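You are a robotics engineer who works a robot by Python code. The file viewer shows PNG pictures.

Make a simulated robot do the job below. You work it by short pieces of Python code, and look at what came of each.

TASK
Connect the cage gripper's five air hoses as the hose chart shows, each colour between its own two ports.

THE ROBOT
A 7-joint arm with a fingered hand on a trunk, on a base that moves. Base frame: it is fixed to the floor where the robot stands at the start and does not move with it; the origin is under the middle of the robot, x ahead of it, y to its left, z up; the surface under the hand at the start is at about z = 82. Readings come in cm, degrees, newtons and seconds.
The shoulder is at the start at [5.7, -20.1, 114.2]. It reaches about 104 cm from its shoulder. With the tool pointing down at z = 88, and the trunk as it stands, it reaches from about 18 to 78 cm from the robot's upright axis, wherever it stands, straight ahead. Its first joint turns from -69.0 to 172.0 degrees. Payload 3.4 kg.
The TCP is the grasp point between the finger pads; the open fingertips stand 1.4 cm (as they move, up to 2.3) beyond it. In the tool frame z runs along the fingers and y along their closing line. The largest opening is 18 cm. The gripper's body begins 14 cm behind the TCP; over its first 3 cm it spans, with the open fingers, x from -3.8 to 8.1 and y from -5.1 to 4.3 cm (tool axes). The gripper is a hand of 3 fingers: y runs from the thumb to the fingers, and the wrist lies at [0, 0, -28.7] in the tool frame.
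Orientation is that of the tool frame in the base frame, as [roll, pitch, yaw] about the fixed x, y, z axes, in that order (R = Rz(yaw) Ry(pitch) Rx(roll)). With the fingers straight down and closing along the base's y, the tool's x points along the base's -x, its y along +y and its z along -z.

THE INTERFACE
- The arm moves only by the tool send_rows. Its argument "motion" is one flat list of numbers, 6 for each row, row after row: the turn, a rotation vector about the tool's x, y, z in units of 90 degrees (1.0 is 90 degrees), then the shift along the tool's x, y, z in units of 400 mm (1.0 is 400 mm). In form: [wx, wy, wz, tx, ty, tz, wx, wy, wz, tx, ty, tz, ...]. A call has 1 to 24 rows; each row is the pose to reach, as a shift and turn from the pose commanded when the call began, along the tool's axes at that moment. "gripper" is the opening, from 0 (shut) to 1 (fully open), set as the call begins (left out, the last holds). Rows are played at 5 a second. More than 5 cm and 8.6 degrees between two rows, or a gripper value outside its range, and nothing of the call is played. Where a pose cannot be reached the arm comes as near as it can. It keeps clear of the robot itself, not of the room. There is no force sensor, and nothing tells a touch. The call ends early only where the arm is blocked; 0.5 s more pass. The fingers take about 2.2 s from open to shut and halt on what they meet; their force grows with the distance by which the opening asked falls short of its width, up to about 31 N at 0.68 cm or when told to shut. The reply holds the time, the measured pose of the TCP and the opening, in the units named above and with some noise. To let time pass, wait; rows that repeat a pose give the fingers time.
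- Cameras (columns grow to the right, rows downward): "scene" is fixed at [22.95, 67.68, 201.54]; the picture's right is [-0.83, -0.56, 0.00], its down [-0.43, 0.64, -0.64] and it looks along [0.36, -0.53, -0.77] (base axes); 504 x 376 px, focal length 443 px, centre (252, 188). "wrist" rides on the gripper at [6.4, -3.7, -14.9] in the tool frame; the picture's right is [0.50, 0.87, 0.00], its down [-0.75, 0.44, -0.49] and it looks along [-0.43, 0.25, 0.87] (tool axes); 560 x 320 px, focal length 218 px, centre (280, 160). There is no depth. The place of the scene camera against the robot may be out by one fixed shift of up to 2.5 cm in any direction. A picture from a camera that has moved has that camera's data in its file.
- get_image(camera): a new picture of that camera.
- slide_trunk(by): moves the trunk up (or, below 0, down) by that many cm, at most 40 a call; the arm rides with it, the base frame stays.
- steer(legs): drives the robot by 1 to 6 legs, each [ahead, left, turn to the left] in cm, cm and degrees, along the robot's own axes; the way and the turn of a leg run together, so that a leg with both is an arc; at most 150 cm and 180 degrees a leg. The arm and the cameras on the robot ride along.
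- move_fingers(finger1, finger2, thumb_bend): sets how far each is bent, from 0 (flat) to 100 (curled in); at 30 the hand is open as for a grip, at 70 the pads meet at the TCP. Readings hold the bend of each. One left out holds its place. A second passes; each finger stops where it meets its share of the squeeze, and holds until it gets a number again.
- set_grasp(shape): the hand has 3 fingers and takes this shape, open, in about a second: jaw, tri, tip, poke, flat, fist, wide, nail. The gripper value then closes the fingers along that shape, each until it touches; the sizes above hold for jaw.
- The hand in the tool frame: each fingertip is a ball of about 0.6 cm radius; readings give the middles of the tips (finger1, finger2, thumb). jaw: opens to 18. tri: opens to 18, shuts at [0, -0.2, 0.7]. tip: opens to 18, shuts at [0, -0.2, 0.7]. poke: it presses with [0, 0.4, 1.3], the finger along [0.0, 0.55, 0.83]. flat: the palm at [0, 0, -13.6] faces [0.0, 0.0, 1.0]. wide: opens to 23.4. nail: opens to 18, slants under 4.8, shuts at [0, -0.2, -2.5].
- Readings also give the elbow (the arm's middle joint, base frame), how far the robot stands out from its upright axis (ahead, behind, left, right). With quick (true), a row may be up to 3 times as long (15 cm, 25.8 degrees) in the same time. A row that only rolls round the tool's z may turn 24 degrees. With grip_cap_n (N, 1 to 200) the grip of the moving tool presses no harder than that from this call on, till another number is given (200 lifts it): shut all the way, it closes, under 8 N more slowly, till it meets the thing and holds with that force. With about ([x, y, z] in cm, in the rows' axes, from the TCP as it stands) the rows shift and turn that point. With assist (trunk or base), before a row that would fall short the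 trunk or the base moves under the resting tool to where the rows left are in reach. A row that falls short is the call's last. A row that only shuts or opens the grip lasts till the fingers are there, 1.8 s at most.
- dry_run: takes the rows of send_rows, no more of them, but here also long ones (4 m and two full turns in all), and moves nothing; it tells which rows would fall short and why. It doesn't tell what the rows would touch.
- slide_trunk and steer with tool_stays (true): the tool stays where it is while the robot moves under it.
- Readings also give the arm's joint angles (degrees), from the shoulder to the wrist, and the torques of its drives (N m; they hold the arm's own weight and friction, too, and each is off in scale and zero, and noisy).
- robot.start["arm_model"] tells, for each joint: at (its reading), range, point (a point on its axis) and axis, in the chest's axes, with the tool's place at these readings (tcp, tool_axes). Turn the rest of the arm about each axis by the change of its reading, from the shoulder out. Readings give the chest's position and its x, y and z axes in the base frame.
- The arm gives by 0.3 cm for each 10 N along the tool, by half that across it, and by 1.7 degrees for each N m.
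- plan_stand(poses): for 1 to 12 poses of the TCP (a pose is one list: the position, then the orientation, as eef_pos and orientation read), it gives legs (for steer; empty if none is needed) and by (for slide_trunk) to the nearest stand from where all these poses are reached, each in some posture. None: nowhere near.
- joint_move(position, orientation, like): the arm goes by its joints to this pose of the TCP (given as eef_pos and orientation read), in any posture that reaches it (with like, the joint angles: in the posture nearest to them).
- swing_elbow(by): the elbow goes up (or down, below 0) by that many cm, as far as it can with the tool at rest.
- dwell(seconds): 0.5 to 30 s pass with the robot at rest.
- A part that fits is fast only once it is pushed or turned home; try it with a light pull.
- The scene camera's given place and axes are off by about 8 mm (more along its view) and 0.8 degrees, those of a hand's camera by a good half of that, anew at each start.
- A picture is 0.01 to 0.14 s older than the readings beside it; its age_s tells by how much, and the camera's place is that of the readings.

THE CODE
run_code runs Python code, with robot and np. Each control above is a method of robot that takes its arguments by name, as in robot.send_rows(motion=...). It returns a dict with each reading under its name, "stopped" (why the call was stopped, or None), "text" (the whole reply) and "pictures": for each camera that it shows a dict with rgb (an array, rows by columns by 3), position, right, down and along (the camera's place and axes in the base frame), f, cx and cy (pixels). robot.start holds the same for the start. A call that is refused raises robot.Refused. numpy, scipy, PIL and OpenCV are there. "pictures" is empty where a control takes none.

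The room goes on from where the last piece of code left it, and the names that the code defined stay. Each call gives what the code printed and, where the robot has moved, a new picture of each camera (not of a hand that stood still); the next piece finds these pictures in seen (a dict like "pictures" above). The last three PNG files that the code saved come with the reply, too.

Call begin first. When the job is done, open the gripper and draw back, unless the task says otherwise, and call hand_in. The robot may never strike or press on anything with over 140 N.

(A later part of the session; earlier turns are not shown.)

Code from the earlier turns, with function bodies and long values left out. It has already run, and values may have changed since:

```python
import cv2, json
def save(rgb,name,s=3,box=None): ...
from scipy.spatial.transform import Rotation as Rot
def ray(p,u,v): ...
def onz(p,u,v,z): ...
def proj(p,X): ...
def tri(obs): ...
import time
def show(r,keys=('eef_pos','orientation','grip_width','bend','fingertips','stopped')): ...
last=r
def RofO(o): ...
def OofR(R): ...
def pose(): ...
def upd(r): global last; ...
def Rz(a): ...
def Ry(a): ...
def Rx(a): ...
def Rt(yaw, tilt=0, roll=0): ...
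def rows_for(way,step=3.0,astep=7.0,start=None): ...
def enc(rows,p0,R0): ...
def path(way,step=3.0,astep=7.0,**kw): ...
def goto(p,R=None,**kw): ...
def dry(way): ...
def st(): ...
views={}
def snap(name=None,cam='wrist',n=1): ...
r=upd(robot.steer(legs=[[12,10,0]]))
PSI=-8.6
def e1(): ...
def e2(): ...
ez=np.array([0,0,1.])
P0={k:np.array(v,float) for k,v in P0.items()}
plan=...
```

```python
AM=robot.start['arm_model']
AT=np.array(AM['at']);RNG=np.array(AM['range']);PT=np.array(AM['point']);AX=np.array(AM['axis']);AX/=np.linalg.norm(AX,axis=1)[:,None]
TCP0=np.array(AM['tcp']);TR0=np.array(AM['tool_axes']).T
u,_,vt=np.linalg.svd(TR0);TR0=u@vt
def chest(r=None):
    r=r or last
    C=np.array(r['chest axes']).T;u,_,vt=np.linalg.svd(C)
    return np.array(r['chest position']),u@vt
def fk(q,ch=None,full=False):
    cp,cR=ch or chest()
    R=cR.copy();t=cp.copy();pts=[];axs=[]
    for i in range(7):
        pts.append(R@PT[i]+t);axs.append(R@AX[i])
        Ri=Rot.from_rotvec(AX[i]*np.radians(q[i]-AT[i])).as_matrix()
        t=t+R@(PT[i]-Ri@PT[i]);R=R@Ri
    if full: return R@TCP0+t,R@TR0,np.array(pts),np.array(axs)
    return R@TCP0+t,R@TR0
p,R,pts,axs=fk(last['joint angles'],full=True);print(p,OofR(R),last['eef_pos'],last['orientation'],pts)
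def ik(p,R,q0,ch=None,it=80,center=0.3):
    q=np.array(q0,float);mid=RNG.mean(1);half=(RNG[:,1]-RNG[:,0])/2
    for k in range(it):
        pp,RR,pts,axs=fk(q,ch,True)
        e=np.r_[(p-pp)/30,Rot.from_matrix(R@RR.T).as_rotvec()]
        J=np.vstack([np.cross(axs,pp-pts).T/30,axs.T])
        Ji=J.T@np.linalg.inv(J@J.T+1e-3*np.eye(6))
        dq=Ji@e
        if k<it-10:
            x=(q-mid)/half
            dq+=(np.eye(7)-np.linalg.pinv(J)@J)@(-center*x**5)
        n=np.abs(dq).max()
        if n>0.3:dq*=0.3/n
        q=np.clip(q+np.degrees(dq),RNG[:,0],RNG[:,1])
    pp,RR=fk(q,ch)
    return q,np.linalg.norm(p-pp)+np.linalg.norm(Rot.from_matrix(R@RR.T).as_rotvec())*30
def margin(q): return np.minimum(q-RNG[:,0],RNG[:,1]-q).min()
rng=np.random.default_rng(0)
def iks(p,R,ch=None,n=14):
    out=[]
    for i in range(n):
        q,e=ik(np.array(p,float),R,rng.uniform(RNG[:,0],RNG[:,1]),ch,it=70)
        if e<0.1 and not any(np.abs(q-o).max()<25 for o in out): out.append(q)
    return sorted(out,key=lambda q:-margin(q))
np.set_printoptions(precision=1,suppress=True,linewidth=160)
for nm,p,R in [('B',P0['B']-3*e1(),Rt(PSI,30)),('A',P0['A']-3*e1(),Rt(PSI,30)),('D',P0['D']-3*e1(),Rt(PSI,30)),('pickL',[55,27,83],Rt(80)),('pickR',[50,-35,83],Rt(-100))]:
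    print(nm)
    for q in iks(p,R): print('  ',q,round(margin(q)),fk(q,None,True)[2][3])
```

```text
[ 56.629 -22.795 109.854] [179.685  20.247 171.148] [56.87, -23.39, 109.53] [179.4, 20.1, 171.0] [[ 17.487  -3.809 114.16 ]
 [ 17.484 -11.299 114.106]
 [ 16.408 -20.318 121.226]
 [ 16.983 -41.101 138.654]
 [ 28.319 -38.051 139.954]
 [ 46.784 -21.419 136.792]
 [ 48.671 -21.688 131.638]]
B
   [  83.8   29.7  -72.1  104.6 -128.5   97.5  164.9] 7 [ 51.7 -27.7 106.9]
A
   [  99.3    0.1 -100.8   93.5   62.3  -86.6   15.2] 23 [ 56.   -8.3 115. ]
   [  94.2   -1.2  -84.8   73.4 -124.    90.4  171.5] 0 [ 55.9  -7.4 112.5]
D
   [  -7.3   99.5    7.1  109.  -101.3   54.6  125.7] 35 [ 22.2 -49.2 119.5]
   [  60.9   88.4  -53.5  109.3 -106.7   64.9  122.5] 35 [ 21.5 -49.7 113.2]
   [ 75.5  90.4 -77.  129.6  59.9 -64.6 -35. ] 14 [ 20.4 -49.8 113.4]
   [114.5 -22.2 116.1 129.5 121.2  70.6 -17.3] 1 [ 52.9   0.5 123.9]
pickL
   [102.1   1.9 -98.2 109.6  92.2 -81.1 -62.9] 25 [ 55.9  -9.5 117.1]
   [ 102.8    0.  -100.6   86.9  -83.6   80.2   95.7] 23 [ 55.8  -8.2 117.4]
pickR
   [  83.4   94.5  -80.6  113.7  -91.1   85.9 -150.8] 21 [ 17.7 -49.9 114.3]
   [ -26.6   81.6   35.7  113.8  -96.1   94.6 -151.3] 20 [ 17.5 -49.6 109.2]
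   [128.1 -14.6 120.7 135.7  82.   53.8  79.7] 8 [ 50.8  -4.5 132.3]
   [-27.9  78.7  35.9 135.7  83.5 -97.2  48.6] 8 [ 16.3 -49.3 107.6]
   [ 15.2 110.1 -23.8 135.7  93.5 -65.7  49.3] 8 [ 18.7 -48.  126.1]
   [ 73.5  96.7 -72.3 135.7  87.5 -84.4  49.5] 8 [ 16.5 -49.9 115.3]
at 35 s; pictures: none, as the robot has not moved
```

```python
r=goto([56,-45,100],Rt(PSI,25),gripper=0.12)
plan=[('air1',P0['AIR']-9*e1()+3*ez,Rt(PSI,35)),
('air2',P0['AIR']-9*e1()+4*ez+6*e2(),Rt(PSI-35,30)),
('d2',P0['D']-8*e1()+3*ez,Rt(PSI,40)),
('d3',P0['D']-8*e1()+4*ez-2*e2(),Rt(PSI+25,25)),
('c1',P0['C']-9*e1()+4*ez,Rt(PSI,30)),
('c2',P0['C']-10*e1()+9*ez-4*e2(),Rt(PSI+20,35))]
for n,p,R in plan:
    goto(p,R); upd(robot.dwell(seconds=0.6)); st(); snap(n,n=3)
save(np.vstack([np.hstack([views[plan[i+j][0]]['rgb'] for j in (0,1)]) for i in (0,2,4)]),'a.png',1.6)
```

```text
off target [ 56.1 -44.  100.5] [ 56. -45. 100.]
pos [58.4, -53.07, 91.7] ori [179.7, 35.0, 171.1] w 2.07 q [56.9, 116.1, -66.0, 102.5, -73.4, 39.0, 85.1] base [11.89, 9.94, -0.0] trunk [-25.1, 29.2]
pos [59.3, -47.6, 92.31] ori [-179.9, 30.2, 136.6] w 2.07 q [39.8, 105.9, -33.5, 113.1, -104.8, 69.7, 153.2] base [11.88, 9.94, -0.0] trunk [-25.1, 29.2]
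pos [62.77, -35.39, 90.03] ori [179.8, 40.2, 171.2] w 2.07 q [41.6, 107.3, -42.1, 125.1, -111.0, 45.0, 137.0] base [11.88, 9.93, -0.0] trunk [-25.1, 29.2]
pos [62.74, -37.58, 90.96] ori [179.9, 24.8, -163.5] w 2.07 q [39.5, 102.4, -37.5, 105.1, -76.7, 58.5, 79.4] base [11.89, 9.94, -0.0] trunk [-25.1, 29.2]
pos [65.36, -14.94, 90.87] ori [-179.8, 29.9, 171.5] w 2.07 q [55.7, 56.1, -32.6, 128.0, -124.2, 105.6, 146.2] base [11.89, 9.93, -0.0] trunk [-25.1, 29.2]
pos [63.5, -18.36, 96.1] ori [179.8, 35.3, -169.0] w 2.07 q [45.4, 76.5, -20.0, 129.4, -106.0, 82.2, 123.1] base [11.88, 9.94, -0.0] trunk [-25.1, 29.2]
at 53 s; pictures: scene, wrist, a.png
```

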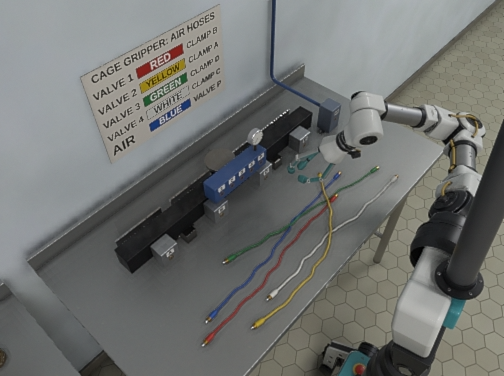

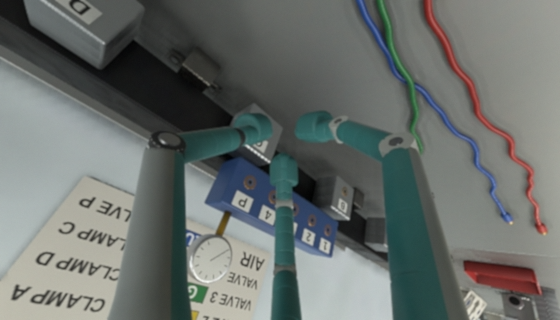

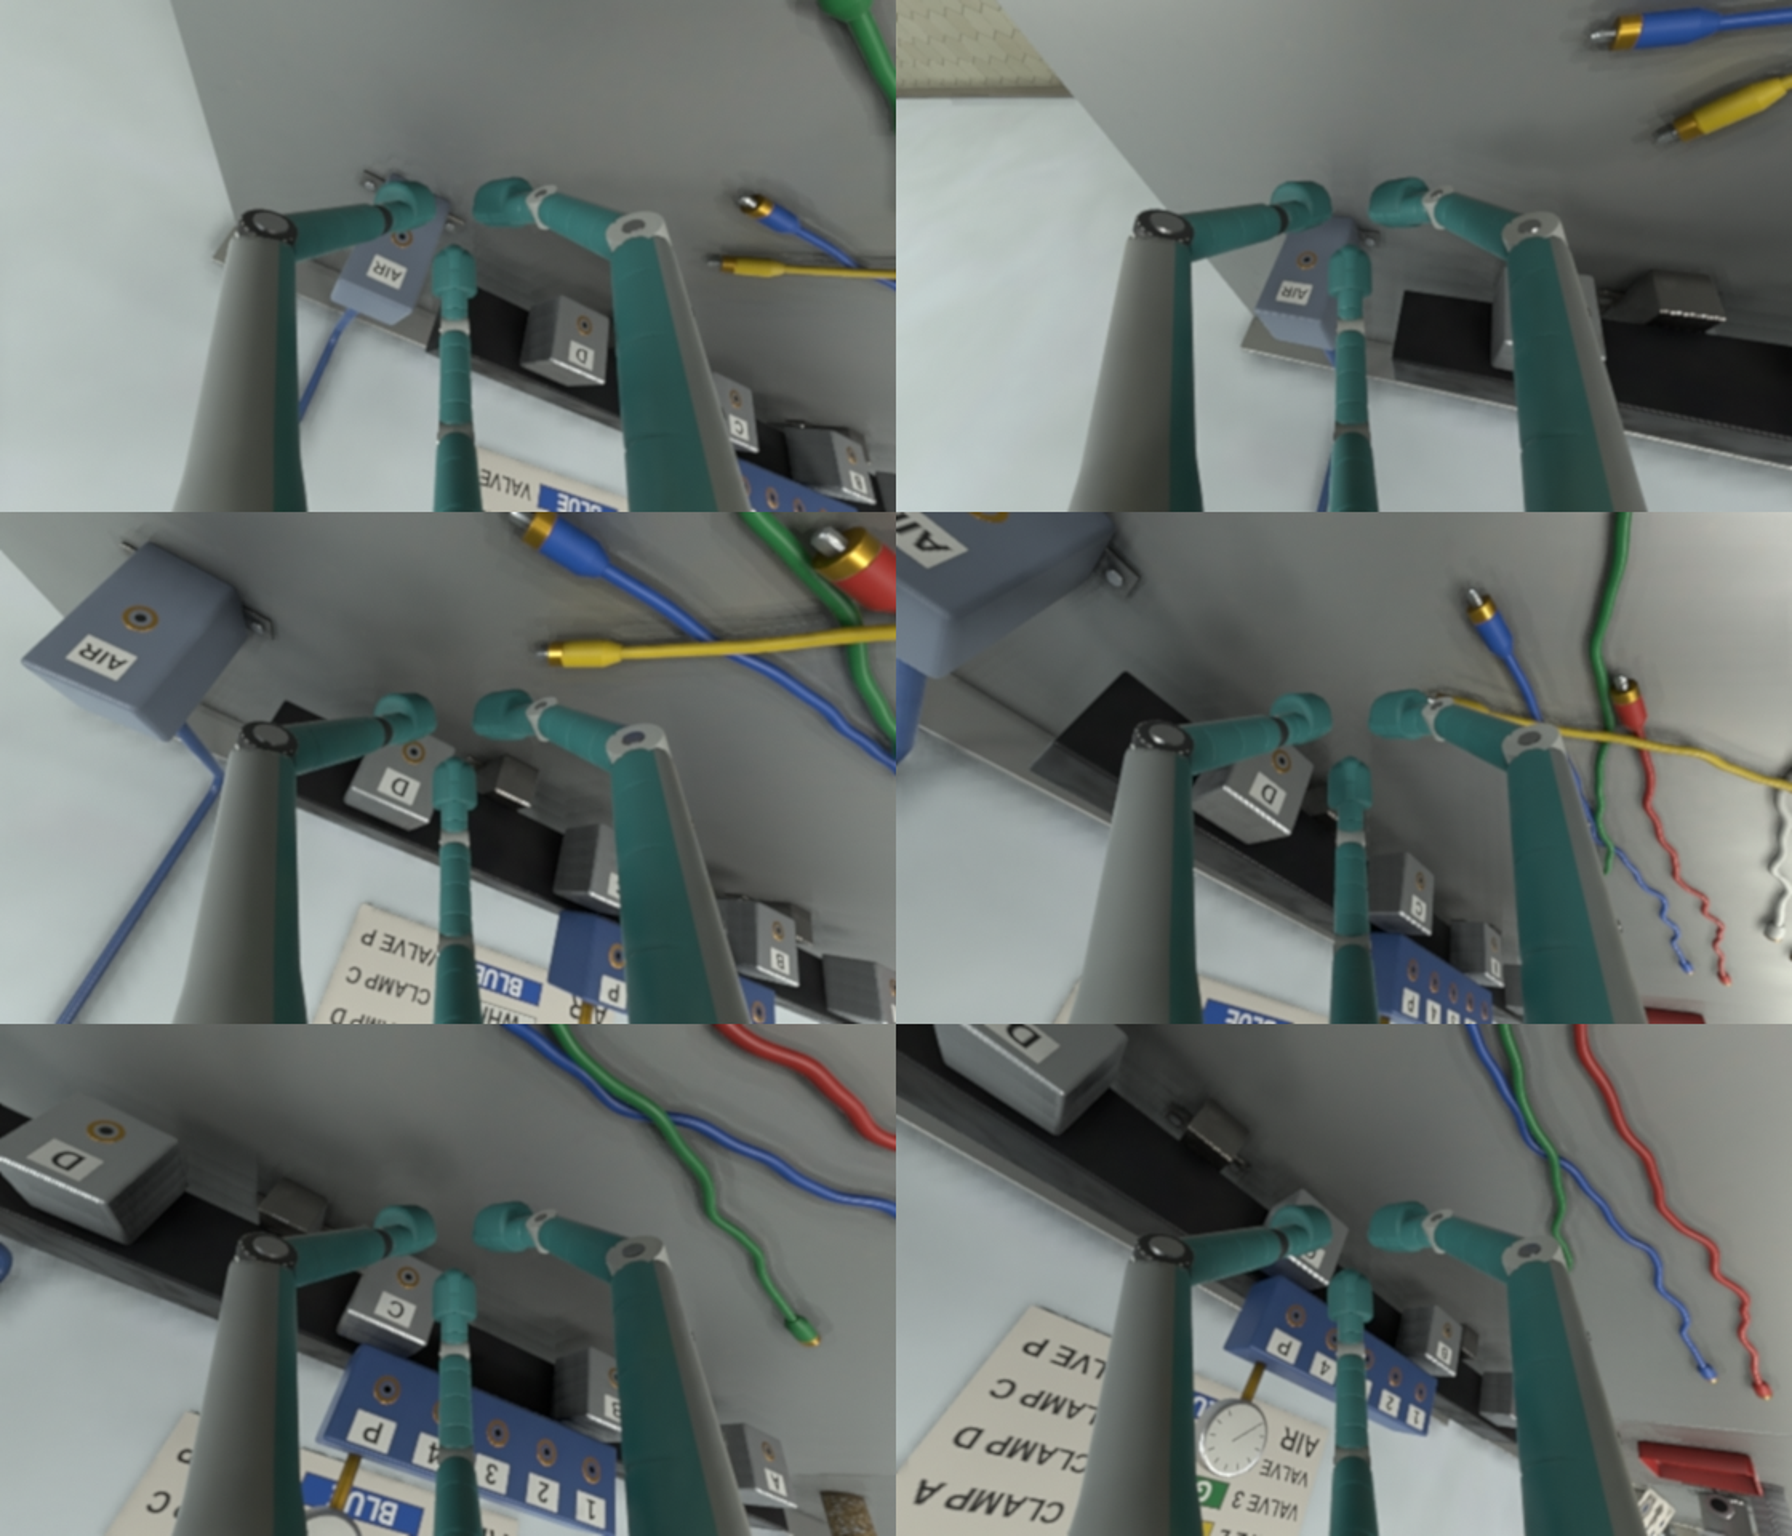

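```python
from scipy.ndimage import map_coordinates, gaussian_filter
from scipy.optimize import least_squares, minimize
np.set_printoptions(precision=2,suppress=True,linewidth=160)
# pixel convention: continuous coords, pixel i covers [i,i+1)
def samp(rgb,U):
    return np.stack([map_coordinates(rgb[...,c].astype(float),[U[...,1]-0.5,U[...,0]-0.5],order=1,mode='nearest') for c in range(3)],-1)
def projN(p,X):
    X=np.asarray(X,float)-p['position']
    z=X@p['along']; return np.stack([p['cx']+p['f']*(X@p['right'])/z,p['cy']+p['f']*(X@p['down'])/z],-1)
def onplane(p,u,v,X0,n):
    o,d=ray(p,u,v); return o+d*((X0-o)@n)/(d@n)
def patch(p,X,a,b,h=1.5,n=61):
    s=np.linspace(-h,h,n);A,B=np.meshgrid(s,s)
    return samp(p['rgb'],projN(p,X+A[...,None]*a+B[...,None]*b))
def ringfit(p,uv,X0,rad=0.95):
    # centre that makes the rectified patch most circularly symmetric
    X=onplane(p,uv[0],uv[1],X0,e1())
    rr=np.arange(0.05,rad,0.05);th=np.linspace(0,2*np.pi,36,endpoint=False)
    off=rr[:,None,None]*(np.cos(th)[None,:,None]*e2()+np.sin(th)[None,:,None]*ez)
    def cost(d):
        c=samp(p['rgb'],projN(p,X+d[0]*e2()+d[1]*ez+off))
        f=np.stack([c.mean(-1),2*(c[...,0]-c[...,2])],-1)
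        return f.var(1).sum()/ (f.reshape(-1,2).var(0).sum()*len(rr))
    best=min(((cost((a,b)),a,b) for a in np.arange(-.3,.31,.1) for b in np.arange(-.3,.31,.1)))
    o=minimize(cost,best[1:],method='Nelder-Mead',options={'xatol':1e-3,'fatol':1e-5,'initial_simplex':np.array(best[1:])+np.array([[0,0],[.05,0],[0,.05]])})
    Xc=X+o.x[0]*e2()+o.x[1]*ez
    return projN(p,Xc),o.fun,Xc
man={'air1':{'AIR':(401,237),'D':(584,325),'C':(735,398),'B':(851,456),'4':(771,497)},
'air2':{'AIR':(1306-896,260)},
'd2':{'AIR':(140,618-512),'D':(413,752-512),'B':(778,930-512)},
'd3':{'D':(1281-896,761-512),'C':(1419-896,877-512),'P':(1412-896,970-512)},
'c1':{'D':(105,106),'C':(407,253),'P':(386,365),'3':(497,409),'2':(546,428),'1':(591,446),'A':(768,428)},
'c2':{'P':(400,292),'2':(499,353),'1':(524,368),'B':(547,300)},
'd1':{k:(a*1.6/3,b*1.6/3) for k,(a,b) in {'D':(798,496),'C':(1095,638),'P':(1118,783),'4':(1178,807)}.items()}}
obs=[];pats=[]
for v,d in man.items():
    for k,(a,b) in d.items():
        uv,c,Xc=ringfit(views[v],(a/1.6,b/1.6),P0[k])
        obs.append((v,k,uv));pats.append(patch(views[v],Xc,-e2(),-ez));print(v,k,uv-np.array([a,b])/1.6,round(c,2))
while len(pats)%9: pats.append(pats[0]*0)
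save(np.vstack([np.hstack(pats[i:i+9]) for i in range(0,len(pats),9)]),'a.png',3)
for k in P0:
    o=[(views[v],*uv) for v,kk,uv in obs if kk==k]
    if len(o)>1: X,e=tri(o);print(k,X,np.array(e))
for v in views:
    p=views[v];print(v,p['tR'].T@(p['position']-p['tp']),np.degrees(Rot.from_matrix(p['tR'].T@np.array([p['right'],p['down'],p['along']]).T).as_rotvec()))
```

```text
air1 AIR [-4.02  1.73] 0.43
air1 D [0.49 0.1 ] 0.12
air1 C [0.71 0.36] 0.34
air1 B [0.33 2.71] 0.37
air1 4 [0.91 0.51] 0.54
air2 AIR [ 0.56 -0.06] 0.11
d2 AIR [0.37 0.18] 0.07
d2 D [0.72 0.29] 0.15
d2 B [0.48 0.18] 0.46
d3 D [0.72 0.07] 0.12
d3 C [1.26 2.19] 0.47
d3 P [0.69 0.2 ] 0.54
c1 D [0.82 0.66] 0.06
c1 C [ 0.91 -0.01] 0.09
c1 P [0.86 0.41] 0.11
c1 3 [0.53 0.08] 0.12
c1 2 [0.43 0.15] 0.16
c1 1 [0.47 0.03] 0.21
c1 A [ 0.51 -0.67] 0.55
c2 P [ 0.14 -0.05] 0.2
c2 2 [ 0.37 -0.18] 0.52
c2 1 [0.47 0.19] 0.51
c2 B [ 0.69 -4.23] 0.72
d1 D [0.28 0.16] 0.09
d1 C [ 0.44 -0.01] 0.52
d1 P [0.14 0.39] 0.51
d1 4 [0.09 0.78] 0.59
B [74.5   0.35 87.99] [0.51 0.21 0.33]
C [ 74.36 -16.05  86.86] [0.1  0.05 0.14 0.05]
D [ 71.61 -36.61  86.9 ] [0.11 0.17 0.12 0.1  0.04]
1 [77.68  2.49 95.03] [0.01 0.01]
2 [77.15 -1.77 95.01] [0.02 0.02]
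4 [76.51 -9.87 94.76] [0.06 0.06]
P [ 75.56 -14.62  94.95] [0.05 0.04 0.01 0.01]
AIR [ 69.76 -55.75  86.76] [0.2  0.2  0.09]
d1 [  6.38  -3.47 -14.79] [-26.65 -15.37  58.59]
air1 [  6.54  -3.65 -14.89] [-26.83 -15.49  58.45]
air2 [  6.43  -3.73 -14.95] [-26.75 -15.39  58.58]
d2 [  6.41  -3.52 -14.88] [-26.78 -15.33  58.58]
d3 [  6.54  -3.8  -14.87] [-26.83 -15.45  58.63]
c1 [  6.51  -3.57 -15.06] [-26.73 -15.35  58.56]
c2 [  6.49  -3.52 -14.84] [-26.71 -15.39  58.49]
at 53 s; pictures: a.png
```

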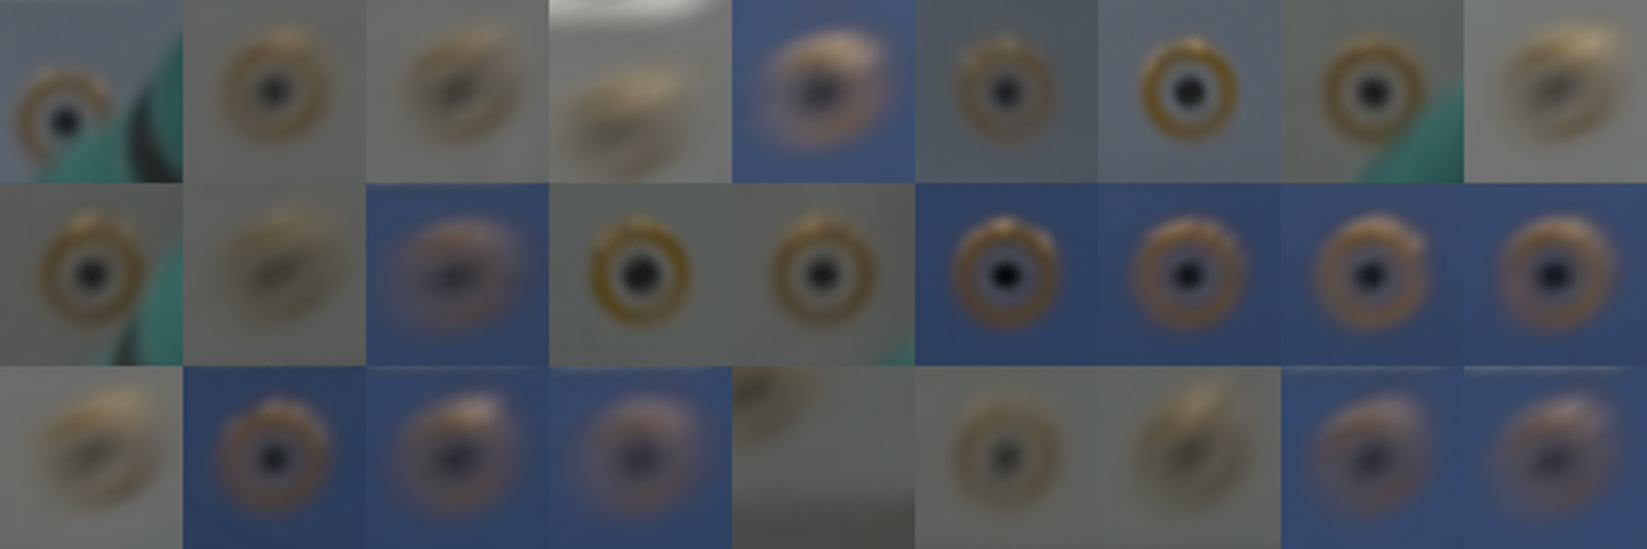

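```python
def holefit(p,uv,X0,rad=0.42):
    X=onplane(p,uv[0],uv[1],X0,e1())
    s=np.linspace(-rad,rad,17);A,B=np.meshgrid(s,s);m=(A**2+B**2)<=rad**2;A=A[m];B=B[m]
    for it in range(4):
        U=projN(p,X+A[:,None]*e2()+B[:,None]*ez)
        g=samp(p['rgb'],U).mean(-1)
        w=np.clip(np.percentile(g,45)-g,0,None)**1.0
        X=X+(w@A)/w.sum()*e2()+(w@B)/w.sum()*ez
    return projN(p,X),X
def holefit2(p,uv,X0):
    uv,X=holefit(p,uv,X0);return holefit(p,uv,X0)
obs=[]
for v,d in man.items():
    for k,(a,b) in d.items():
        uv0=np.array([a,b])/1.6+[0.5,0.2]
        uv,Xc=holefit2(views[v],uv0,P0[k])
        obs.append((v,k,uv))
        if np.linalg.norm(uv-uv0)>1: print(v,k,uv-uv0)
CP0=np.mean([views[v]['tR'].T@(views[v]['position']-views[v]['tp']) for v in views],0)
CR0=Rot.from_matrix([views[v]['tR'].T@np.array([views[v]['right'],views[v]['down'],views[v]['along']]).T for v in views]).mean().as_matrix()
print(CP0,CR0)
def camraw(p):
    Rc=np.array([p['right'],p['down'],p['along']]).T;u,_,vt=np.linalg.svd(Rc);return np.array(p['position'],float),u@vt
def BA(obs,Pinit,sp=0.07,sa=0.06,verbose=True,usek=False):
    vs=sorted({o[0] for o in obs});ks=sorted({o[1] for o in obs})
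    x0=np.r_[np.zeros(8),np.concatenate([Pinit[k] for k in ks]),np.zeros(6*len(vs))]
    raw={v:camraw(views[v]) for v in vs}
    def res(x,only=False):
        dp,dR=x[:3],Rot.from_rotvec(np.radians(x[3:6])).as_matrix()
        X=dict(zip(ks,x[8:8+3*len(ks)].reshape(-1,3)));N=x[8+3*len(ks):].reshape(-1,6)
        cam={}
        for i,v in enumerate(vs):
            c,R=raw[v];cam[v]=(c+R@dp+N[i,:3],R@dR@Rot.from_rotvec(np.radians(N[i,3:])).as_matrix())
        r=[]
        for v,k,uv in obs:
            c,R=cam[v];Y=R.T@(X[k]-c);n=Y[:2]/Y[2]
            r+=list((np.array([280,160])+217.5*(1+x[6])*n*(1+x[7]*(n@n))-uv))
        if only: return np.array(r).reshape(-1,2)
        return np.r_[np.array(r)/0.3,x[:3]/0.4,x[3:6]/0.5,x[6]/(0.02 if usek else 1e-5),x[7]/(0.05 if usek else 1e-5),(N[:,:3]/sp).ravel(),(N[:,3:]/sa).ravel(),(x[8:8+3*len(ks)]-x0[8:8+3*len(ks)])/20]
    o=least_squares(res,x0,loss='soft_l1')
    x=o.x;cov=np.linalg.inv(o.jac.T@o.jac);sd=np.sqrt(np.diag(cov))
    X=dict(zip(ks,x[8:8+3*len(ks)].reshape(-1,3)))
    if verbose:
        print('mount',x[:6],'sd',sd[:6],'f,k',x[6:8]*100,sd[6:8]*100,'rms',res(x,True).std(),'cost',o.cost)
        for i,k in enumerate(ks):print(k,X[k],sd[8+3*i:11+3*i])
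        for v,n in zip(vs,x[8+3*len(ks):].reshape(-1,6)):print(v,n)
    return x[:8],X
m,X=BA(obs,P0);m2,X2=BA(obs,P0,usek=True)
def topview(p,c,h=8,z=82.6,n=400):
    return patch(p,np.array([c[0],c[1],z]),-np.array([0,1.,0]),-np.array([1.,0,0]),h,n)
save(np.hstack([topview(views[v],(57,-32)) for v in ['d1','air2','d2','d3']]),'a.png',1.1)
```

```text
d3 C [0.71 2.03]
c2 B [2.68 3.75]
[  6.47  -3.61 -14.9 ] [[ 0.5  -0.75 -0.43]
 [ 0.87  0.44  0.25]
 [-0.   -0.49  0.87]]
mount [-0.12 -0.03 -0.29  0.01 -0.27  0.17] sd [0.18 0.29 0.18 0.24 0.25 0.16] f,k [-0. -0.] [0. 0.] rms 0.04883025217249611 cost 4.282405808877012
1 [78.11  2.6  95.07] [0.51 0.38 0.34]
2 [77.53 -1.74 95.06] [0.43 0.29 0.33]
3 [76.4  -6.35 95.19] [18.08  7.5   4.13]
4 [ 76.25 -10.5   95.06] [0.25 0.28 0.33]
A [80.3  25.07 87.03] [10.94 15.9   5.27]
AIR [ 68.86 -55.56  87.08] [0.19 0.21 0.33]
B [77.33  4.29 87.06] [0.33 0.32 0.34]
C [ 74.37 -16.34  87.07] [0.19 0.21 0.32]
D [ 71.42 -36.96  87.09] [0.15 0.22 0.31]
P [ 75.6  -14.9   95.09] [0.19 0.2  0.3 ]
air1 [ 0.01 -0.01  0.07 -0.03 -0.    0.02]
air2 [ 0.01  0.05 -0.03  0.    0.02  0.  ]
c1 [ 0.02 -0.   -0.03  0.01 -0.   -0.01]
c2 [-0.01  0.    0.03 -0.01  0.    0.  ]
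d1 [-0.01 -0.03  0.    0.   -0.01 -0.  ]
d2 [-0.03 -0.11 -0.05  0.03 -0.02 -0.01]
d3 [ 0.    0.07  0.02 -0.01  0.01 -0.  ]
mount [-0.1   0.03 -0.12  0.09 -0.36  0.18] sd [0.18 0.3  0.28 0.26 0.29 0.16] f,k [-0.68 -0.12] [1.05 0.29] rms 0.045730600651298726 cost 4.0007582219571205
1 [78.11  2.57 95.11] [0.51 0.38 0.35]
2 [77.54 -1.76 95.09] [0.43 0.29 0.34]
3 [76.41 -6.36 95.22] [18.09  7.5   4.1 ]
4 [ 76.26 -10.51  95.1 ] [0.25 0.29 0.33]
A [80.31 25.08 87.08] [10.91 15.93  5.25]
AIR [ 68.82 -55.57  87.12] [0.2  0.21 0.33]
B [77.27  4.21 87.13] [0.36 0.37 0.35]
C [ 74.38 -16.35  87.1 ] [0.19 0.21 0.32]
D [ 71.41 -36.99  87.13] [0.15 0.22 0.31]
P [ 75.63 -14.9   95.11] [0.19 0.2  0.31]
air1 [ 0.02 -0.01  0.06 -0.02 -0.01  0.02]
air2 [ 0.01  0.05 -0.03  0.01  0.02  0.  ]
c1 [ 0.02  0.   -0.02  0.01  0.   -0.  ]
c2 [-0.01  0.01  0.03 -0.01  0.    0.  ]
d1 [-0.   -0.02 -0.    0.   -0.01 -0.  ]
d2 [-0.03 -0.12 -0.04  0.03 -0.02 -0.01]
d3 [-0.    0.06  0.01 -0.01  0.01 -0.01]
at 53 s; pictures: a.png
```

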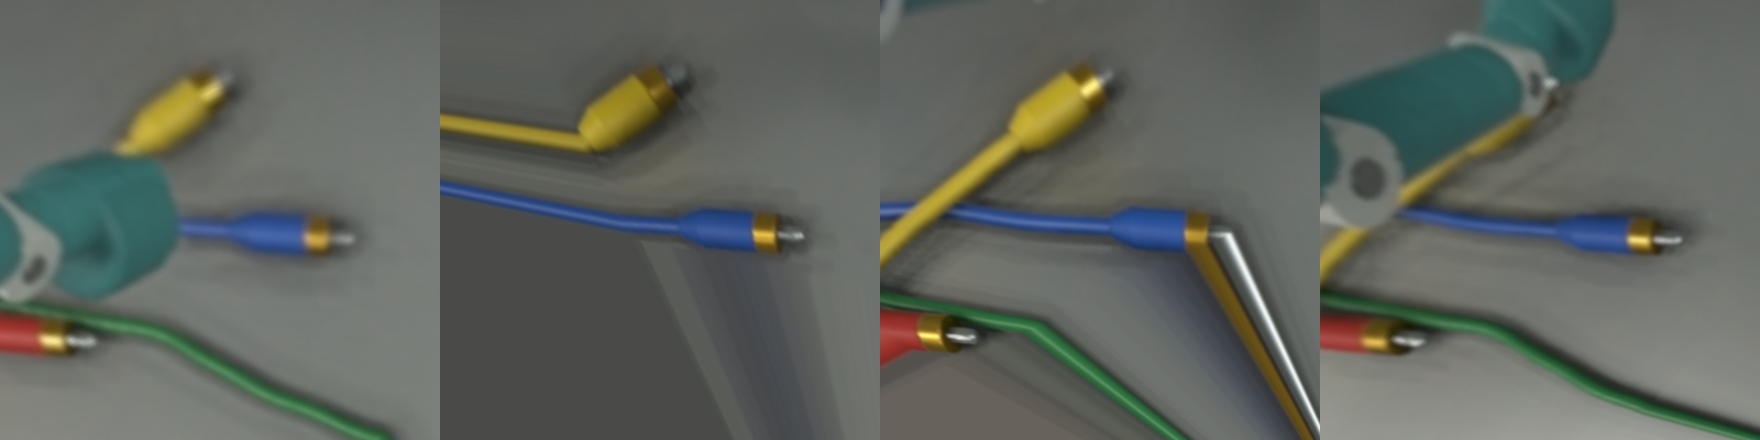

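```python
PX=dict(X)
goto([55,-20,100],Rt(PSI,20))
ims=[]
for b in [(64,64,62),(67,67,62),(68.5,68.5,62),(70,70,62),(72,72,62),(67,67,66)]:
    r=upd(robot.move_fingers(finger1=b[0],finger2=b[1],thumb_bend=b[2]));print(b,r['bend'],r['fingertips'],r['grip_width'])
    p=snap(n=3)
    im=cv2.resize(p['rgb'][95:205,215:355].astype(np.uint8),None,fx=4,fy=4,interpolation=cv2.INTER_CUBIC)
    for t in r['fingertips']:
        Y=CR0.T@(np.array(t)-CP0);uv=np.array([280,160])+217.5*Y[:2]/Y[2]
        cv2.circle(im,tuple(int(x) for x in (uv-[215,95])*4),int(4*217.5*0.6/Y[2]),(255,0,0),1)
    ims.append(im)
save(np.vstack([np.hstack(ims[:3]),np.hstack(ims[3:])]),'a.png',1)
```

```text
(64, 64, 62) [64.0, 64.0, 62.0] [[1.69, 0.98, 0.78], [-1.7, 1.12, 0.79], [-0.06, -2.41, 0.64]] 2.34
(67, 67, 62) [67.0, 67.0, 62.0] [[1.17, 0.7, 0.76], [-1.11, 0.73, 0.82], [-0.06, -2.41, 0.64]] 1.83
(68.5, 68.5, 62) [68.0, 68.0, 62.0] [[1.01, 0.54, 0.77], [-0.93, 0.57, 0.8], [-0.06, -2.41, 0.64]] 1.57
(70, 70, 62) [70.0, 70.0, 62.0] [[0.59, 0.32, 0.73], [-0.63, 0.26, 0.78], [-0.06, -2.41, 0.64]] 1.32
(72, 72, 62) [71.0, 71.0, 62.0] [[0.47, 0.11, 0.45], [-0.55, 0.09, 0.62], [-0.06, -2.41, 0.64]] 1.09
(67, 67, 66) [67.0, 67.0, 66.0] [[1.23, 0.68, 0.66], [-1.1, 0.72, 0.76], [0.02, -1.49, 0.73]] 0.98
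at 60 s; pictures: scene, wrist, a.png
```

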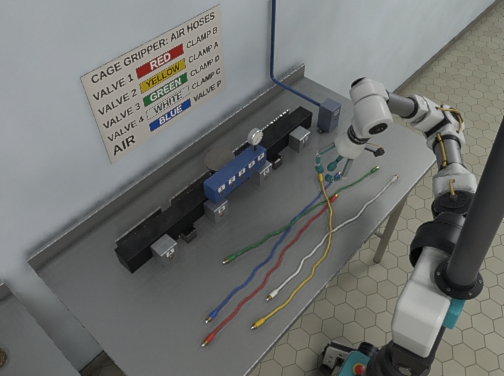

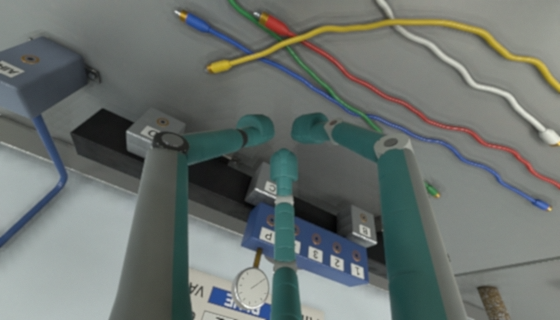

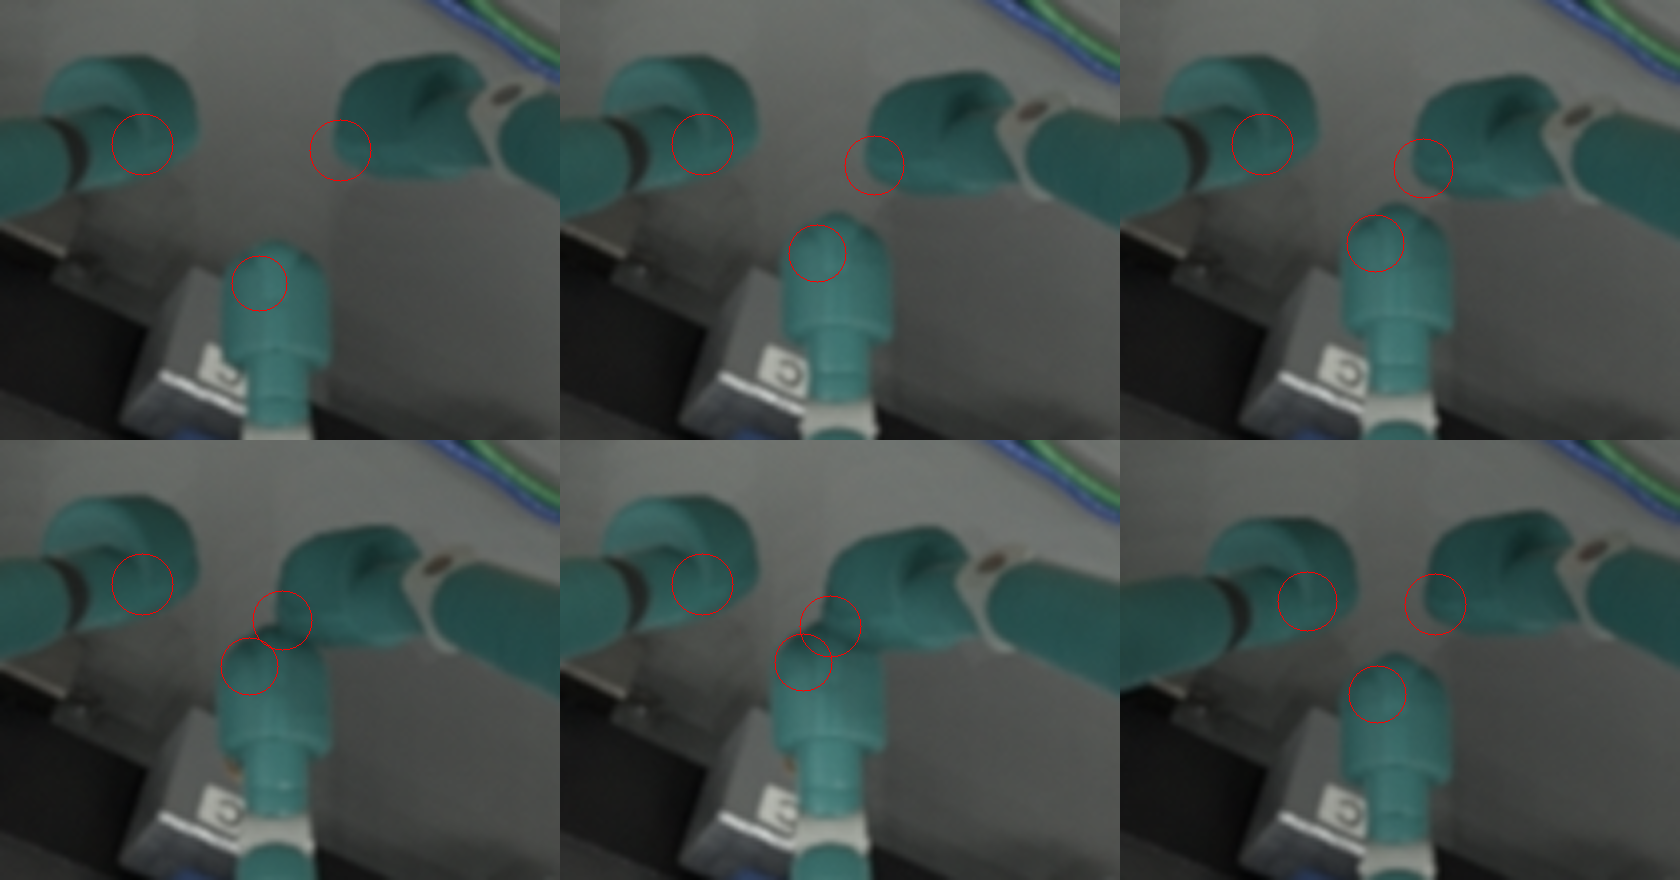

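```python
np.set_printoptions(precision=1,suppress=True,linewidth=160)
def chest_at(bx,by,bh,dz=0):
    cp,cR=chest();b=last['robot x, y, heading']
    Rr=Rz(bh-b[2]);return np.array([bx,by,dz])+Rr@(cp-np.array([b[0],b[1],0])),Rr@cR
def track(poses,q0,ch=None,n=3):
    q=np.array(q0,float);out=[];worst=999;err=0
    q,e=ik(np.array(poses[0][0],float),poses[0][1],q,ch);out.append(q);worst=margin(q);err=e
    for (pa,Ra),(pb,Rb) in zip(poses,poses[1:]):
        pa=np.array(pa,float);pb=np.array(pb,float);rv=Rot.from_matrix(Ra.T@Rb).as_rotvec()
        for i in range(1,n+1):
            q,e=ik(pa+(pb-pa)*i/n,Ra@Rot.from_rotvec(rv*i/n).as_matrix(),q,ch,it=25);worst=min(worst,margin(q));err=max(err,e)
        out.append(q)
    return out,worst,err
QF=[60,90,-60,125,80,-75,30];QN=[50,95,-45,110,-95,70,120]
poses=[([55.3,-34.2,95],Rt(-93,25)),([55.3,-34.2,83.3],Rt(-93,25)),([60,-50,92],Rt(PSI,25)),([66.9,-55.3,87.7],Rt(PSI,25))]
for b in [(12,10,0),(0,10,0),(5,0,0),(0,0,0),(5,10,0),(5,20,0),(10,10,20),(10,0,20),(10,-10,20)]:
    qs,w,e=track(poses,QF,chest_at(*b));print(b,round(w),round(e,2),qs[1],qs[-1])
```

```text
(12, 10, 0) 2 0.0 [  93.5   76.8  -98.7  134.8   68.9 -104.    61. ] [ 65.2  94.  -62.9 102.1  83.  -61.3 -70.6]
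(0, 10, 0) 9 0.0 [  99.8   62.3 -104.3  112.7   72.   -98.9   53.8] [ 79.   73.8 -68.8  79.6  78.5 -68.6 -75.8]
(5, 0, 0) 10 0.0 [ 105.5   56.3 -110.6  125.5   78.4 -100.1   71.9] [ 75.   82.4 -69.6 105.5  73.4 -68.3 -56.2]
(0, 0, 0) 12 0.0 [ 105.    51.5 -110.2  115.7   78.8  -98.4   66.9] [ 79.5  74.7 -72.2  95.9  73.  -69.7 -58.9]
(5, 10, 0) 6 0.0 [  98.5   68.4 -103.1  122.4   70.9 -101.    57.3] [ 73.6  82.2 -66.1  90.1  79.8 -66.8 -72.9]
(5, 20, 0) 6 0.0 [ 89.9  76.4 -93.6 115.2  65.6 -98.3  42.3] [ 75.6  76.6 -62.8  67.4  84.1 -69.1 -92.3]
(10, 10, 20) 2 0.0 [ 21.4 117.8 -45.5 140.9  73.7 -73.8  66.4] [ 73.7 120.3 -82.2 103.1  92.6 -51.  -76.2]
(10, 0, 20) 0 8.58 [ -4.6 117.6 -14.5 144.   79.6 -77.4  81.9] [ 68.5 122.1 -79.5 119.6  81.9 -48.9 -56.2]
(10, -10, 20) 0 15.98 [  99.7   75.6 -104.4  144.    82.3 -107.8   93.7] [ 67.7 119.4 -77.5 132.3  70.7 -53.8 -37.4]
at 60 s; pictures: none, as the robot has not moved
```

```python
import itertools
def fkq(q,ch):
    return fk(q,ch,True)
t0=time.time()
QR=[50,80,-45,90,-95,80,165]
for b in [(12,10,0),(12,20,0),(12,30,0),(15,25,-10),(15,20,-20),(12,10,-20),(12,10,-40),(15,0,-30),(20,20,-30)]:
  for dz in (0,):
    qs,w,e=track(poses,QR,chest_at(*b,dz));print(b,dz,round(w),round(e,2),qs[1],qs[-1])
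print(time.time()-t0)
```

```text
(12, 10, 0) 0 0 37.22 [  31.7   42.5    0.9  126.1 -159.6  115.   172. ] [-13.1  85.1  24.4  79.1 -93.4  68.4  85.3]
(12, 20, 0) 0 0 16.3 [  19.5   55.1   10.8  112.3 -148.2  115.   172. ] [-17.3  98.4   5.9  58.8 -62.4  55.6  63.5]
(12, 30, 0) 0 0 9.3 [  47.4   89.   -43.5   95.8 -115.7   91.4  172. ] [ 79.3  71.4 -51.6  18.  -93.6  74.4  40.7]
(15, 25, -10) 0 0 9.44 [  32.1   55.9   -4.8  105.8 -145.6  115.   172. ] [ 73.2  69.9 -51.9  43.5 -93.7  73.6  57.4]
(15, 20, -20) 0 0 16.91 [  48.4   42.5  -23.5  105.7 -151.   115.   172. ] [ 86.3  60.1 -73.1  50.6 -89.3  69.5  66.6]
(12, 10, -20) 0 0 33.36 [  50.4   26.7  -25.2  111.2 -164.   115.   172. ] [ 87.5  60.2 -76.3  67.3 -94.1  68.4  84.5]
(12, 10, -40) 0 0 21.7 [  60.6    8.5  -41.6   93.9 -164.   115.   172. ] [ 93.2  27.6 -83.7  46.2 -89.5  66.8  75.8]
(15, 0, -30) 0 0 87.16 [  55.     3.2  -38.6  131.5 -164.   115.   172. ] [ 91.7  49.7 -82.4  81.4 -98.3  68.5 100.7]
(20, 20, -30) 0 0 16.83 [  53.1   37.5  -31.7  107.3 -149.7  115.   172. ] [ 89.2  52.1 -77.6  51.8 -87.6  69.   65.9]
2.3502063751220703
at 60 s; pictures: none, as the robot has not moved
```

```python
def scan(poses,seeds,xs=(0,6,12),ys=(0,10,20,30),hs=(0,),dzs=(-10,0,12,24),top=8):
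    res=[]
    for b in itertools.product(xs,ys,hs,dzs):
        ch=chest_at(*b)
        for s in seeds:
            qs,w,e=track(poses,s,ch,n=2)
            if e<0.1: res.append((w,b,qs,[fk(q,ch,True)[2][3] for q in (qs[1],qs[-1])]))
    res.sort(key=lambda x:-x[0])
    for w,b,qs,el in res[:top]: print(round(w),b,qs[1],qs[-1],el[0],el[1])
    return res
t0=time.time()
res=scan(poses,[QF,[0,110,-20,125,80,-75,50]],top=14);print(time.time()-t0)
```

```text
27 (12, 30, 0, 12) [-36.8 110.   -0.8 110.7  63.9 -58.6  48.3] [  53.    65.8  -27.8   38.8   75.8  -67.7 -120.1] [ 28.9 -26.6 133.9] [ 31.8 -24.9 116.8]
26 (12, 30, 0, 0) [ -6.9 110.7 -13.5 116.8  73.9 -70.4  38.3] [  62.2   71.6  -30.    47.1   74.   -78.8 -114.2] [ 23.6 -26.7 126.4] [ 30.3 -26.5 109.1]
26 (6, 20, 0, 24) [ 52.8  65.4 -82.3  98.1  46.6 -78.7  47.4] [  52.    64.2  -58.2   50.3   87.6  -46.5 -102.3] [ 25.4 -34.1 125.8] [ 26.3 -33.9 126.3]
25 (6, 20, 0, 0) [-31.3 121.   11.4 117.8  80.2 -70.8  50.5] [ 51.7  72.2 -27.5  69.2  72.8 -77.5 -93.6] [ 26.5 -33.1 128.6] [ 22.8 -36.6 107.3]
25 (12, 30, 0, 12) [ 39.9  85.  -60.6 109.7  53.8 -79.6  36.1] [  57.2   68.7  -41.4   39.4   85.1  -64.2 -119.2] [ 22.2 -28.5 122.3] [ 31.3 -25.5 118.2]
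24 (12, 30, 0, -10) [  4.9 116.9 -14.  117.3  85.  -76.2  31.1] [  85.    70.8  -42.4   42.9   70.1  -88.1 -115. ] [ 21.2 -25.1 121.2] [ 32.4 -26.1 103.9]
24 (12, 20, 0, 24) [ 43.5  71.8 -77.3 107.8  42.7 -78.3  51.7] [ 38.5  74.9 -53.8  66.2  88.8 -40.6 -95.5] [ 27. -36. 127.] [ 25.7 -36.9 128.9]
23 (0, 10, 0, 24) [ 63.7  52.7 -91.6  93.7  50.4 -83.9  54.2] [ 56.5  62.5 -67.9  63.5  75.7 -44.6 -79.7] [ 27.1 -39.1 124.4] [ 21.8 -43.2 126.3]
21 (6, 10, 0, 24) [ 59.2  59.3 -90.9 105.   46.9 -85.2  59.4] [ 49.1  72.5 -67.6  77.8  73.  -40.  -71.6] [ 29.2 -41.9 124.9] [ 22.1 -46.3 128.8]
21 (0, 0, 0, 24) [ 68.6  44.4 -98.5  96.9  53.4 -88.   65.1] [ 54.9  64.8 -72.   81.5  60.8 -45.6 -56.3] [ 31.4 -45.1 124.1] [ 20.4 -54.  126.5]
21 (6, 20, 0, -10) [-17.9 122.   11.7 118.1  89.8 -79.5  43.1] [-30.4 109.5  29.7  66.8 109.7 -62.9 -94.7] [ 23.1 -32.7 122.3] [ 22.4 -36.2 114.3]
19 (6, 0, 0, 24) [ 65.7  50.1 -99.2 108.1  49.9 -90.1  71.1] [ 48.6  73.3 -71.6  93.2  56.1 -42.3 -48.8] [ 34.5 -47.9 124.1] [ 21.5 -56.4 128.9]
18 (0, 20, 0, 12) [ 75.   65.9 -91.1  99.3  58.  -87.2  42.3] [  70.5   61.9  -63.3   45.7   84.1  -59.2 -101.5] [ 22.8 -34.3 119.6] [ 24.6 -33.  118.7]
17 (12, 10, 0, 24) [ 52.6  65.1 -88.6 114.5  42.5 -86.2  63.7] [ 38.6  81.1 -64.3  88.6  69.9 -34.3 -65.1] [ 31.2 -44.  125.3] [ 23.3 -48.  131.8]
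19.35983681678772
at 60 s; pictures: none, as the robot has not moved
```

```python
def base_to(x,y,h=0,**kw):
    b=last['robot x, y, heading']
    d=Rz(-b[2])@np.array([x-b[0],y-b[1],0])
    if abs(h-b[2])<2: legs=[[float(d[0]),float(d[1]),0.0]]
    else: legs=[[float(d[0]),float(d[1]),0.0],[0.0,0.0,float(h-b[2])]]
    r=upd(robot.steer(legs=legs,**kw));return r
def jmove(p,R,like):
    return upd(robot.joint_move(position=[float(x) for x in p],orientation=[float(x) for x in OofR(R)],like=[float(x) for x in like]))
goto([56,-30,112],Rt(PSI,10));st()
base_to(6,20);st()
pt=np.array([53,-32,108.]);Rr=Rt(-60,15)
q,e=ik(pt,Rr,[-10,115,0,115,80,-75,20]);print(q,e)
r=jmove(pt,Rr,q);print(r['text'])
```

```text
pos [55.85, -30.21, 111.94] ori [179.6, 9.7, 171.3] w 0.98 q [116.0, 77.3, -73.3, 103.8, -82.2, 115.9, 126.6] base [11.89, 9.93, -0.0] trunk [-25.1, 29.2]
pos [50.07, -21.5, 111.62] ori [179.0, 9.7, 171.1] w 0.98 q [115.5, 78.8, -73.4, 103.0, -82.7, 115.4, 124.6] base [5.95, 19.34, 0.1] trunk [-26.9, 27.4]
[  8.4 120.2   7.3 117.9 106.1 -83.9  -0.9] 5.083291823965766e-14
t: 70.7
eef_pos: [52.92, -32.05, 108.01]
orientation: [-179.9, 14.9, 120.0]
grip_width: 0.99
shape: fingers
bend: [67.0, 67.0, 66.0]
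fingertips: [[1.23, 0.68, 0.66], [-1.1, 0.72, 0.76], [0.02, -1.49, 0.73]]
joint angles: [9.0, 120.4, 7.5, 118.8, 106.3, -84.4, -0.1]
joint torques: [9.28, 15.96, 9.64, -4.52, -1.18, -0.05, 0.09]
elbow: [13.42, -33.74, 135.93]
trunk travel left (down, up): [-26.9, 27.4]
robot x, y, heading: [5.95, 19.3, 0.1]
stands out: [52.0, 28.9, 26.6, 62.4]
chest position: [9.44, 18.71, 116.3]
chest axes: [[0.9946, 0.0007, -0.1043], [-0.0001, 1.0, 0.0056], [0.1043, -0.0056, 0.9945]]
at 71 s; pictures: scene, wrist
```

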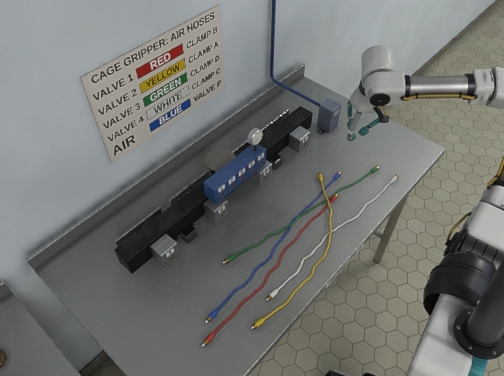

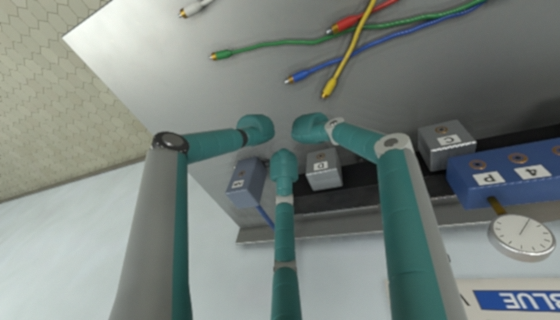

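```python
np.set_printoptions(precision=2,suppress=True,linewidth=160)
MOUNT=m.copy()
def cam(p,mount=None):
    mm=MOUNT if mount is None else mount
    c,R=camraw(p);q=dict(p)
    q['position']=c+R@mm[:3];R=R@Rot.from_rotvec(np.radians(mm[3:6])).as_matrix()
    q['right'],q['down'],q['along']=R.T;return q
def symcost(p,Xc,rad=0.95):
    rr=np.arange(0.05,rad,0.05);th=np.linspace(0,2*np.pi,36,endpoint=False)
    off=rr[:,None,None]*(np.cos(th)[None,:,None]*e2()+np.sin(th)[None,:,None]*ez)
    c=samp(p['rgb'],projN(p,Xc+off));f=np.stack([c.mean(-1),2*(c[...,0]-c[...,2])],-1)
    teal=((c[...,1]-c[...,0]>18)&(c[...,1]-c[...,2]>-8)).mean()
    return f.var(1).sum()/(f.reshape(-1,2).var(0).sum()*len(rr)),teal,c[:3].mean()/c[7:10].mean()
def seeport(p,k,X0=None,search=0.5):
    X0=PX[k] if X0 is None else X0
    pc=cam(p);d=X0-pc['position'];dist=np.linalg.norm(d)
    if d@pc['along']<3 or d@e1()/dist<0.25: return None
    uv=projN(pc,X0)
    if not(8<uv[0]<552 and 8<uv[1]<312): return None
    s=np.arange(-search,search+.01,.1)
    rr=np.array([0.0,0.12]);th=np.linspace(0,2*np.pi,16,endpoint=False)
    circ=np.cos(th)[:,None]*e2()+np.sin(th)[:,None]*ez
    G=X0+s[:,None,None]*e2()+s[None,:,None]*ez
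    inn=samp(p['rgb'],projN(pc,G[:,:,None,:]+0.1*circ)).mean((-1,-2))
    out=np.sort(samp(p['rgb'],projN(pc,G[:,:,None,:]+0.45*circ)).mean(-1),-1)[...,2:8].mean(-1)
    i,j=np.unravel_index(np.argmax(out-inn),inn.shape)
    uv,Xc=holefit2(pc,projN(pc,G[i,j]),X0)
    c,teal,dark=symcost(pc,Xc)
    return dict(uv=uv,X=Xc,cost=c,teal=teal,dark=dark,dist=dist,off=np.array([(Xc-X0)@e2(),(Xc-X0)[2]]))
def addview(name,keys=None,maxd=42,verbose=True):
    p=views[name]
    for k in keys or PX:
        s=seeport(p,k)
        if s is None or s['dist']>maxd: continue
        ok=s['cost']<0.62 and s['teal']<0.08 and s['dark']<0.88
        if verbose: print(name,k,s['off'],'cost %.2f teal %.2f dark %.2f dist %.0f'%(s['cost'],s['teal'],s['dark'],s['dist']),'OK' if ok else '--')
        if ok: obs.append((name,k,s['uv']))
obs=[o for o in obs if (o[0],o[1]) not in [('d3','C'),('c2','B')]]
plan=[('e1',[58,-38,95],Rt(-93,25)),('e2',[60,-46,94],Rt(-55,25)),('e3',[60,-42,93],Rt(-10,25)),('e4',[61,-44,93],Rt(40,25)),('e5',[63,-32,93],Rt(60,20)),('e6',[62,-30,93],Rt(-50,30))]
for n,p,R in plan:
    t=dry([(p,R)]).split('\n')[0]
    if not t.startswith('every'): print(n,t);continue
    goto(p,R); upd(robot.dwell(seconds=0.6)); st(); snap(n,n=3); addview(n)
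save(np.vstack([np.hstack([views.get(plan[i+j][0],views['d1'])['rgb'] for j in (0,1)]) for i in (0,2,4)]),'a.png',1.3)
```

```text
pos [58.23, -37.78, 95.06] ori [179.9, 25.0, 87.2] w 0.99 q [-21.4, 127.8, 9.1, 110.3, 93.7, -73.1, 37.6] base [5.95, 19.3, 0.1] trunk [-26.9, 27.4]
e1 AIR [-0.18 -0.17] cost 0.34 teal 0.00 dark 0.83 dist 38 OK
e1 D [ 0.69 -0.25] cost 0.46 teal 0.00 dark 0.79 dist 28 OK
pos [59.71, -46.2, 94.01] ori [180.0, 25.1, 124.6] w 0.99 q [-4.5, 113.2, -5.7, 108.4, 80.4, -62.2, -7.1] base [5.95, 19.3, 0.1] trunk [-26.9, 27.4]
e2 AIR [ 0.01 -0.01] cost 0.19 teal 0.00 dark 0.59 dist 32 OK
e2 D [ 0.81 -0.07] cost 0.49 teal 0.00 dark 0.81 dist 28 OK
pos [60.05, -41.89, 92.95] ori [179.9, 24.9, 169.9] w 0.99 q [15.8, 109.4, -22.5, 110.3, 92.2, -50.0, -61.5] base [5.95, 19.3, 0.1] trunk [-26.9, 27.4]
e3 AIR [0.02 0.01] cost 0.06 teal 0.00 dark 0.42 dist 30 OK
e3 C [0.73 1.72] cost 0.97 teal 1.00 dark 1.00 dist 42 --
e3 D [0.09 0.04] cost 0.88 teal 0.23 dark 0.59 dist 30 --
e3 P [-0.52  0.23] cost 0.96 teal 1.00 dark 0.99 dist 41 --
pos [61.18, -44.06, 93.1] ori [179.9, 24.8, -139.9] w 0.99 q [37.2, 77.9, -9.8, 82.2, 93.3, -92.0, -132.7] base [5.95, 19.31, 0.1] trunk [-26.9, 27.4]
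e4 D [0.04 0.09] cost 0.29 teal 0.00 dark 0.72 dist 30 OK
pos [62.97, -32.08, 92.79] ori [-180.0, 20.0, -120.0] w 0.99 q [48.1, 68.6, -17.4, 92.8, 89.1, -102.8, -135.0] base [5.95, 19.3, 0.1] trunk [-26.9, 27.4]
e5 4 [ 0.23 -0.1 ] cost 0.92 teal 0.00 dark 0.93 dist 38 --
e5 C [ 0.08 -0.07] cost 0.63 teal 0.00 dark 0.92 dist 35 --
e5 D [-0.02 -0.05] cost 0.14 teal 0.00 dark 0.51 dist 22 OK
e5 P [ 0.17 -0.08] cost 0.75 teal 0.10 dark 0.91 dist 34 --
pos [61.9, -29.83, 93.19] ori [179.6, 30.1, 129.9] w 0.99 q [41.7, 67.8, -28.7, 125.2, 48.2, -107.7, -4.2] base [5.95, 19.3, 0.1] trunk [-26.9, 27.4]
e6 AIR [ 0.34 -0.2 ] cost 0.80 teal 0.00 dark 1.01 dist 41 --
e6 C [ 0.06 -0.02] cost 0.09 teal 0.00 dark 0.32 dist 29 OK
e6 D [-0.58  0.17] cost 0.62 teal 0.23 dark 0.87 dist 30 --
e6 P [ 0.08 -0.02] cost 0.09 teal 0.00 dark 0.33 dist 28 OK
at 88 s; pictures: scene, wrist, a.png
```

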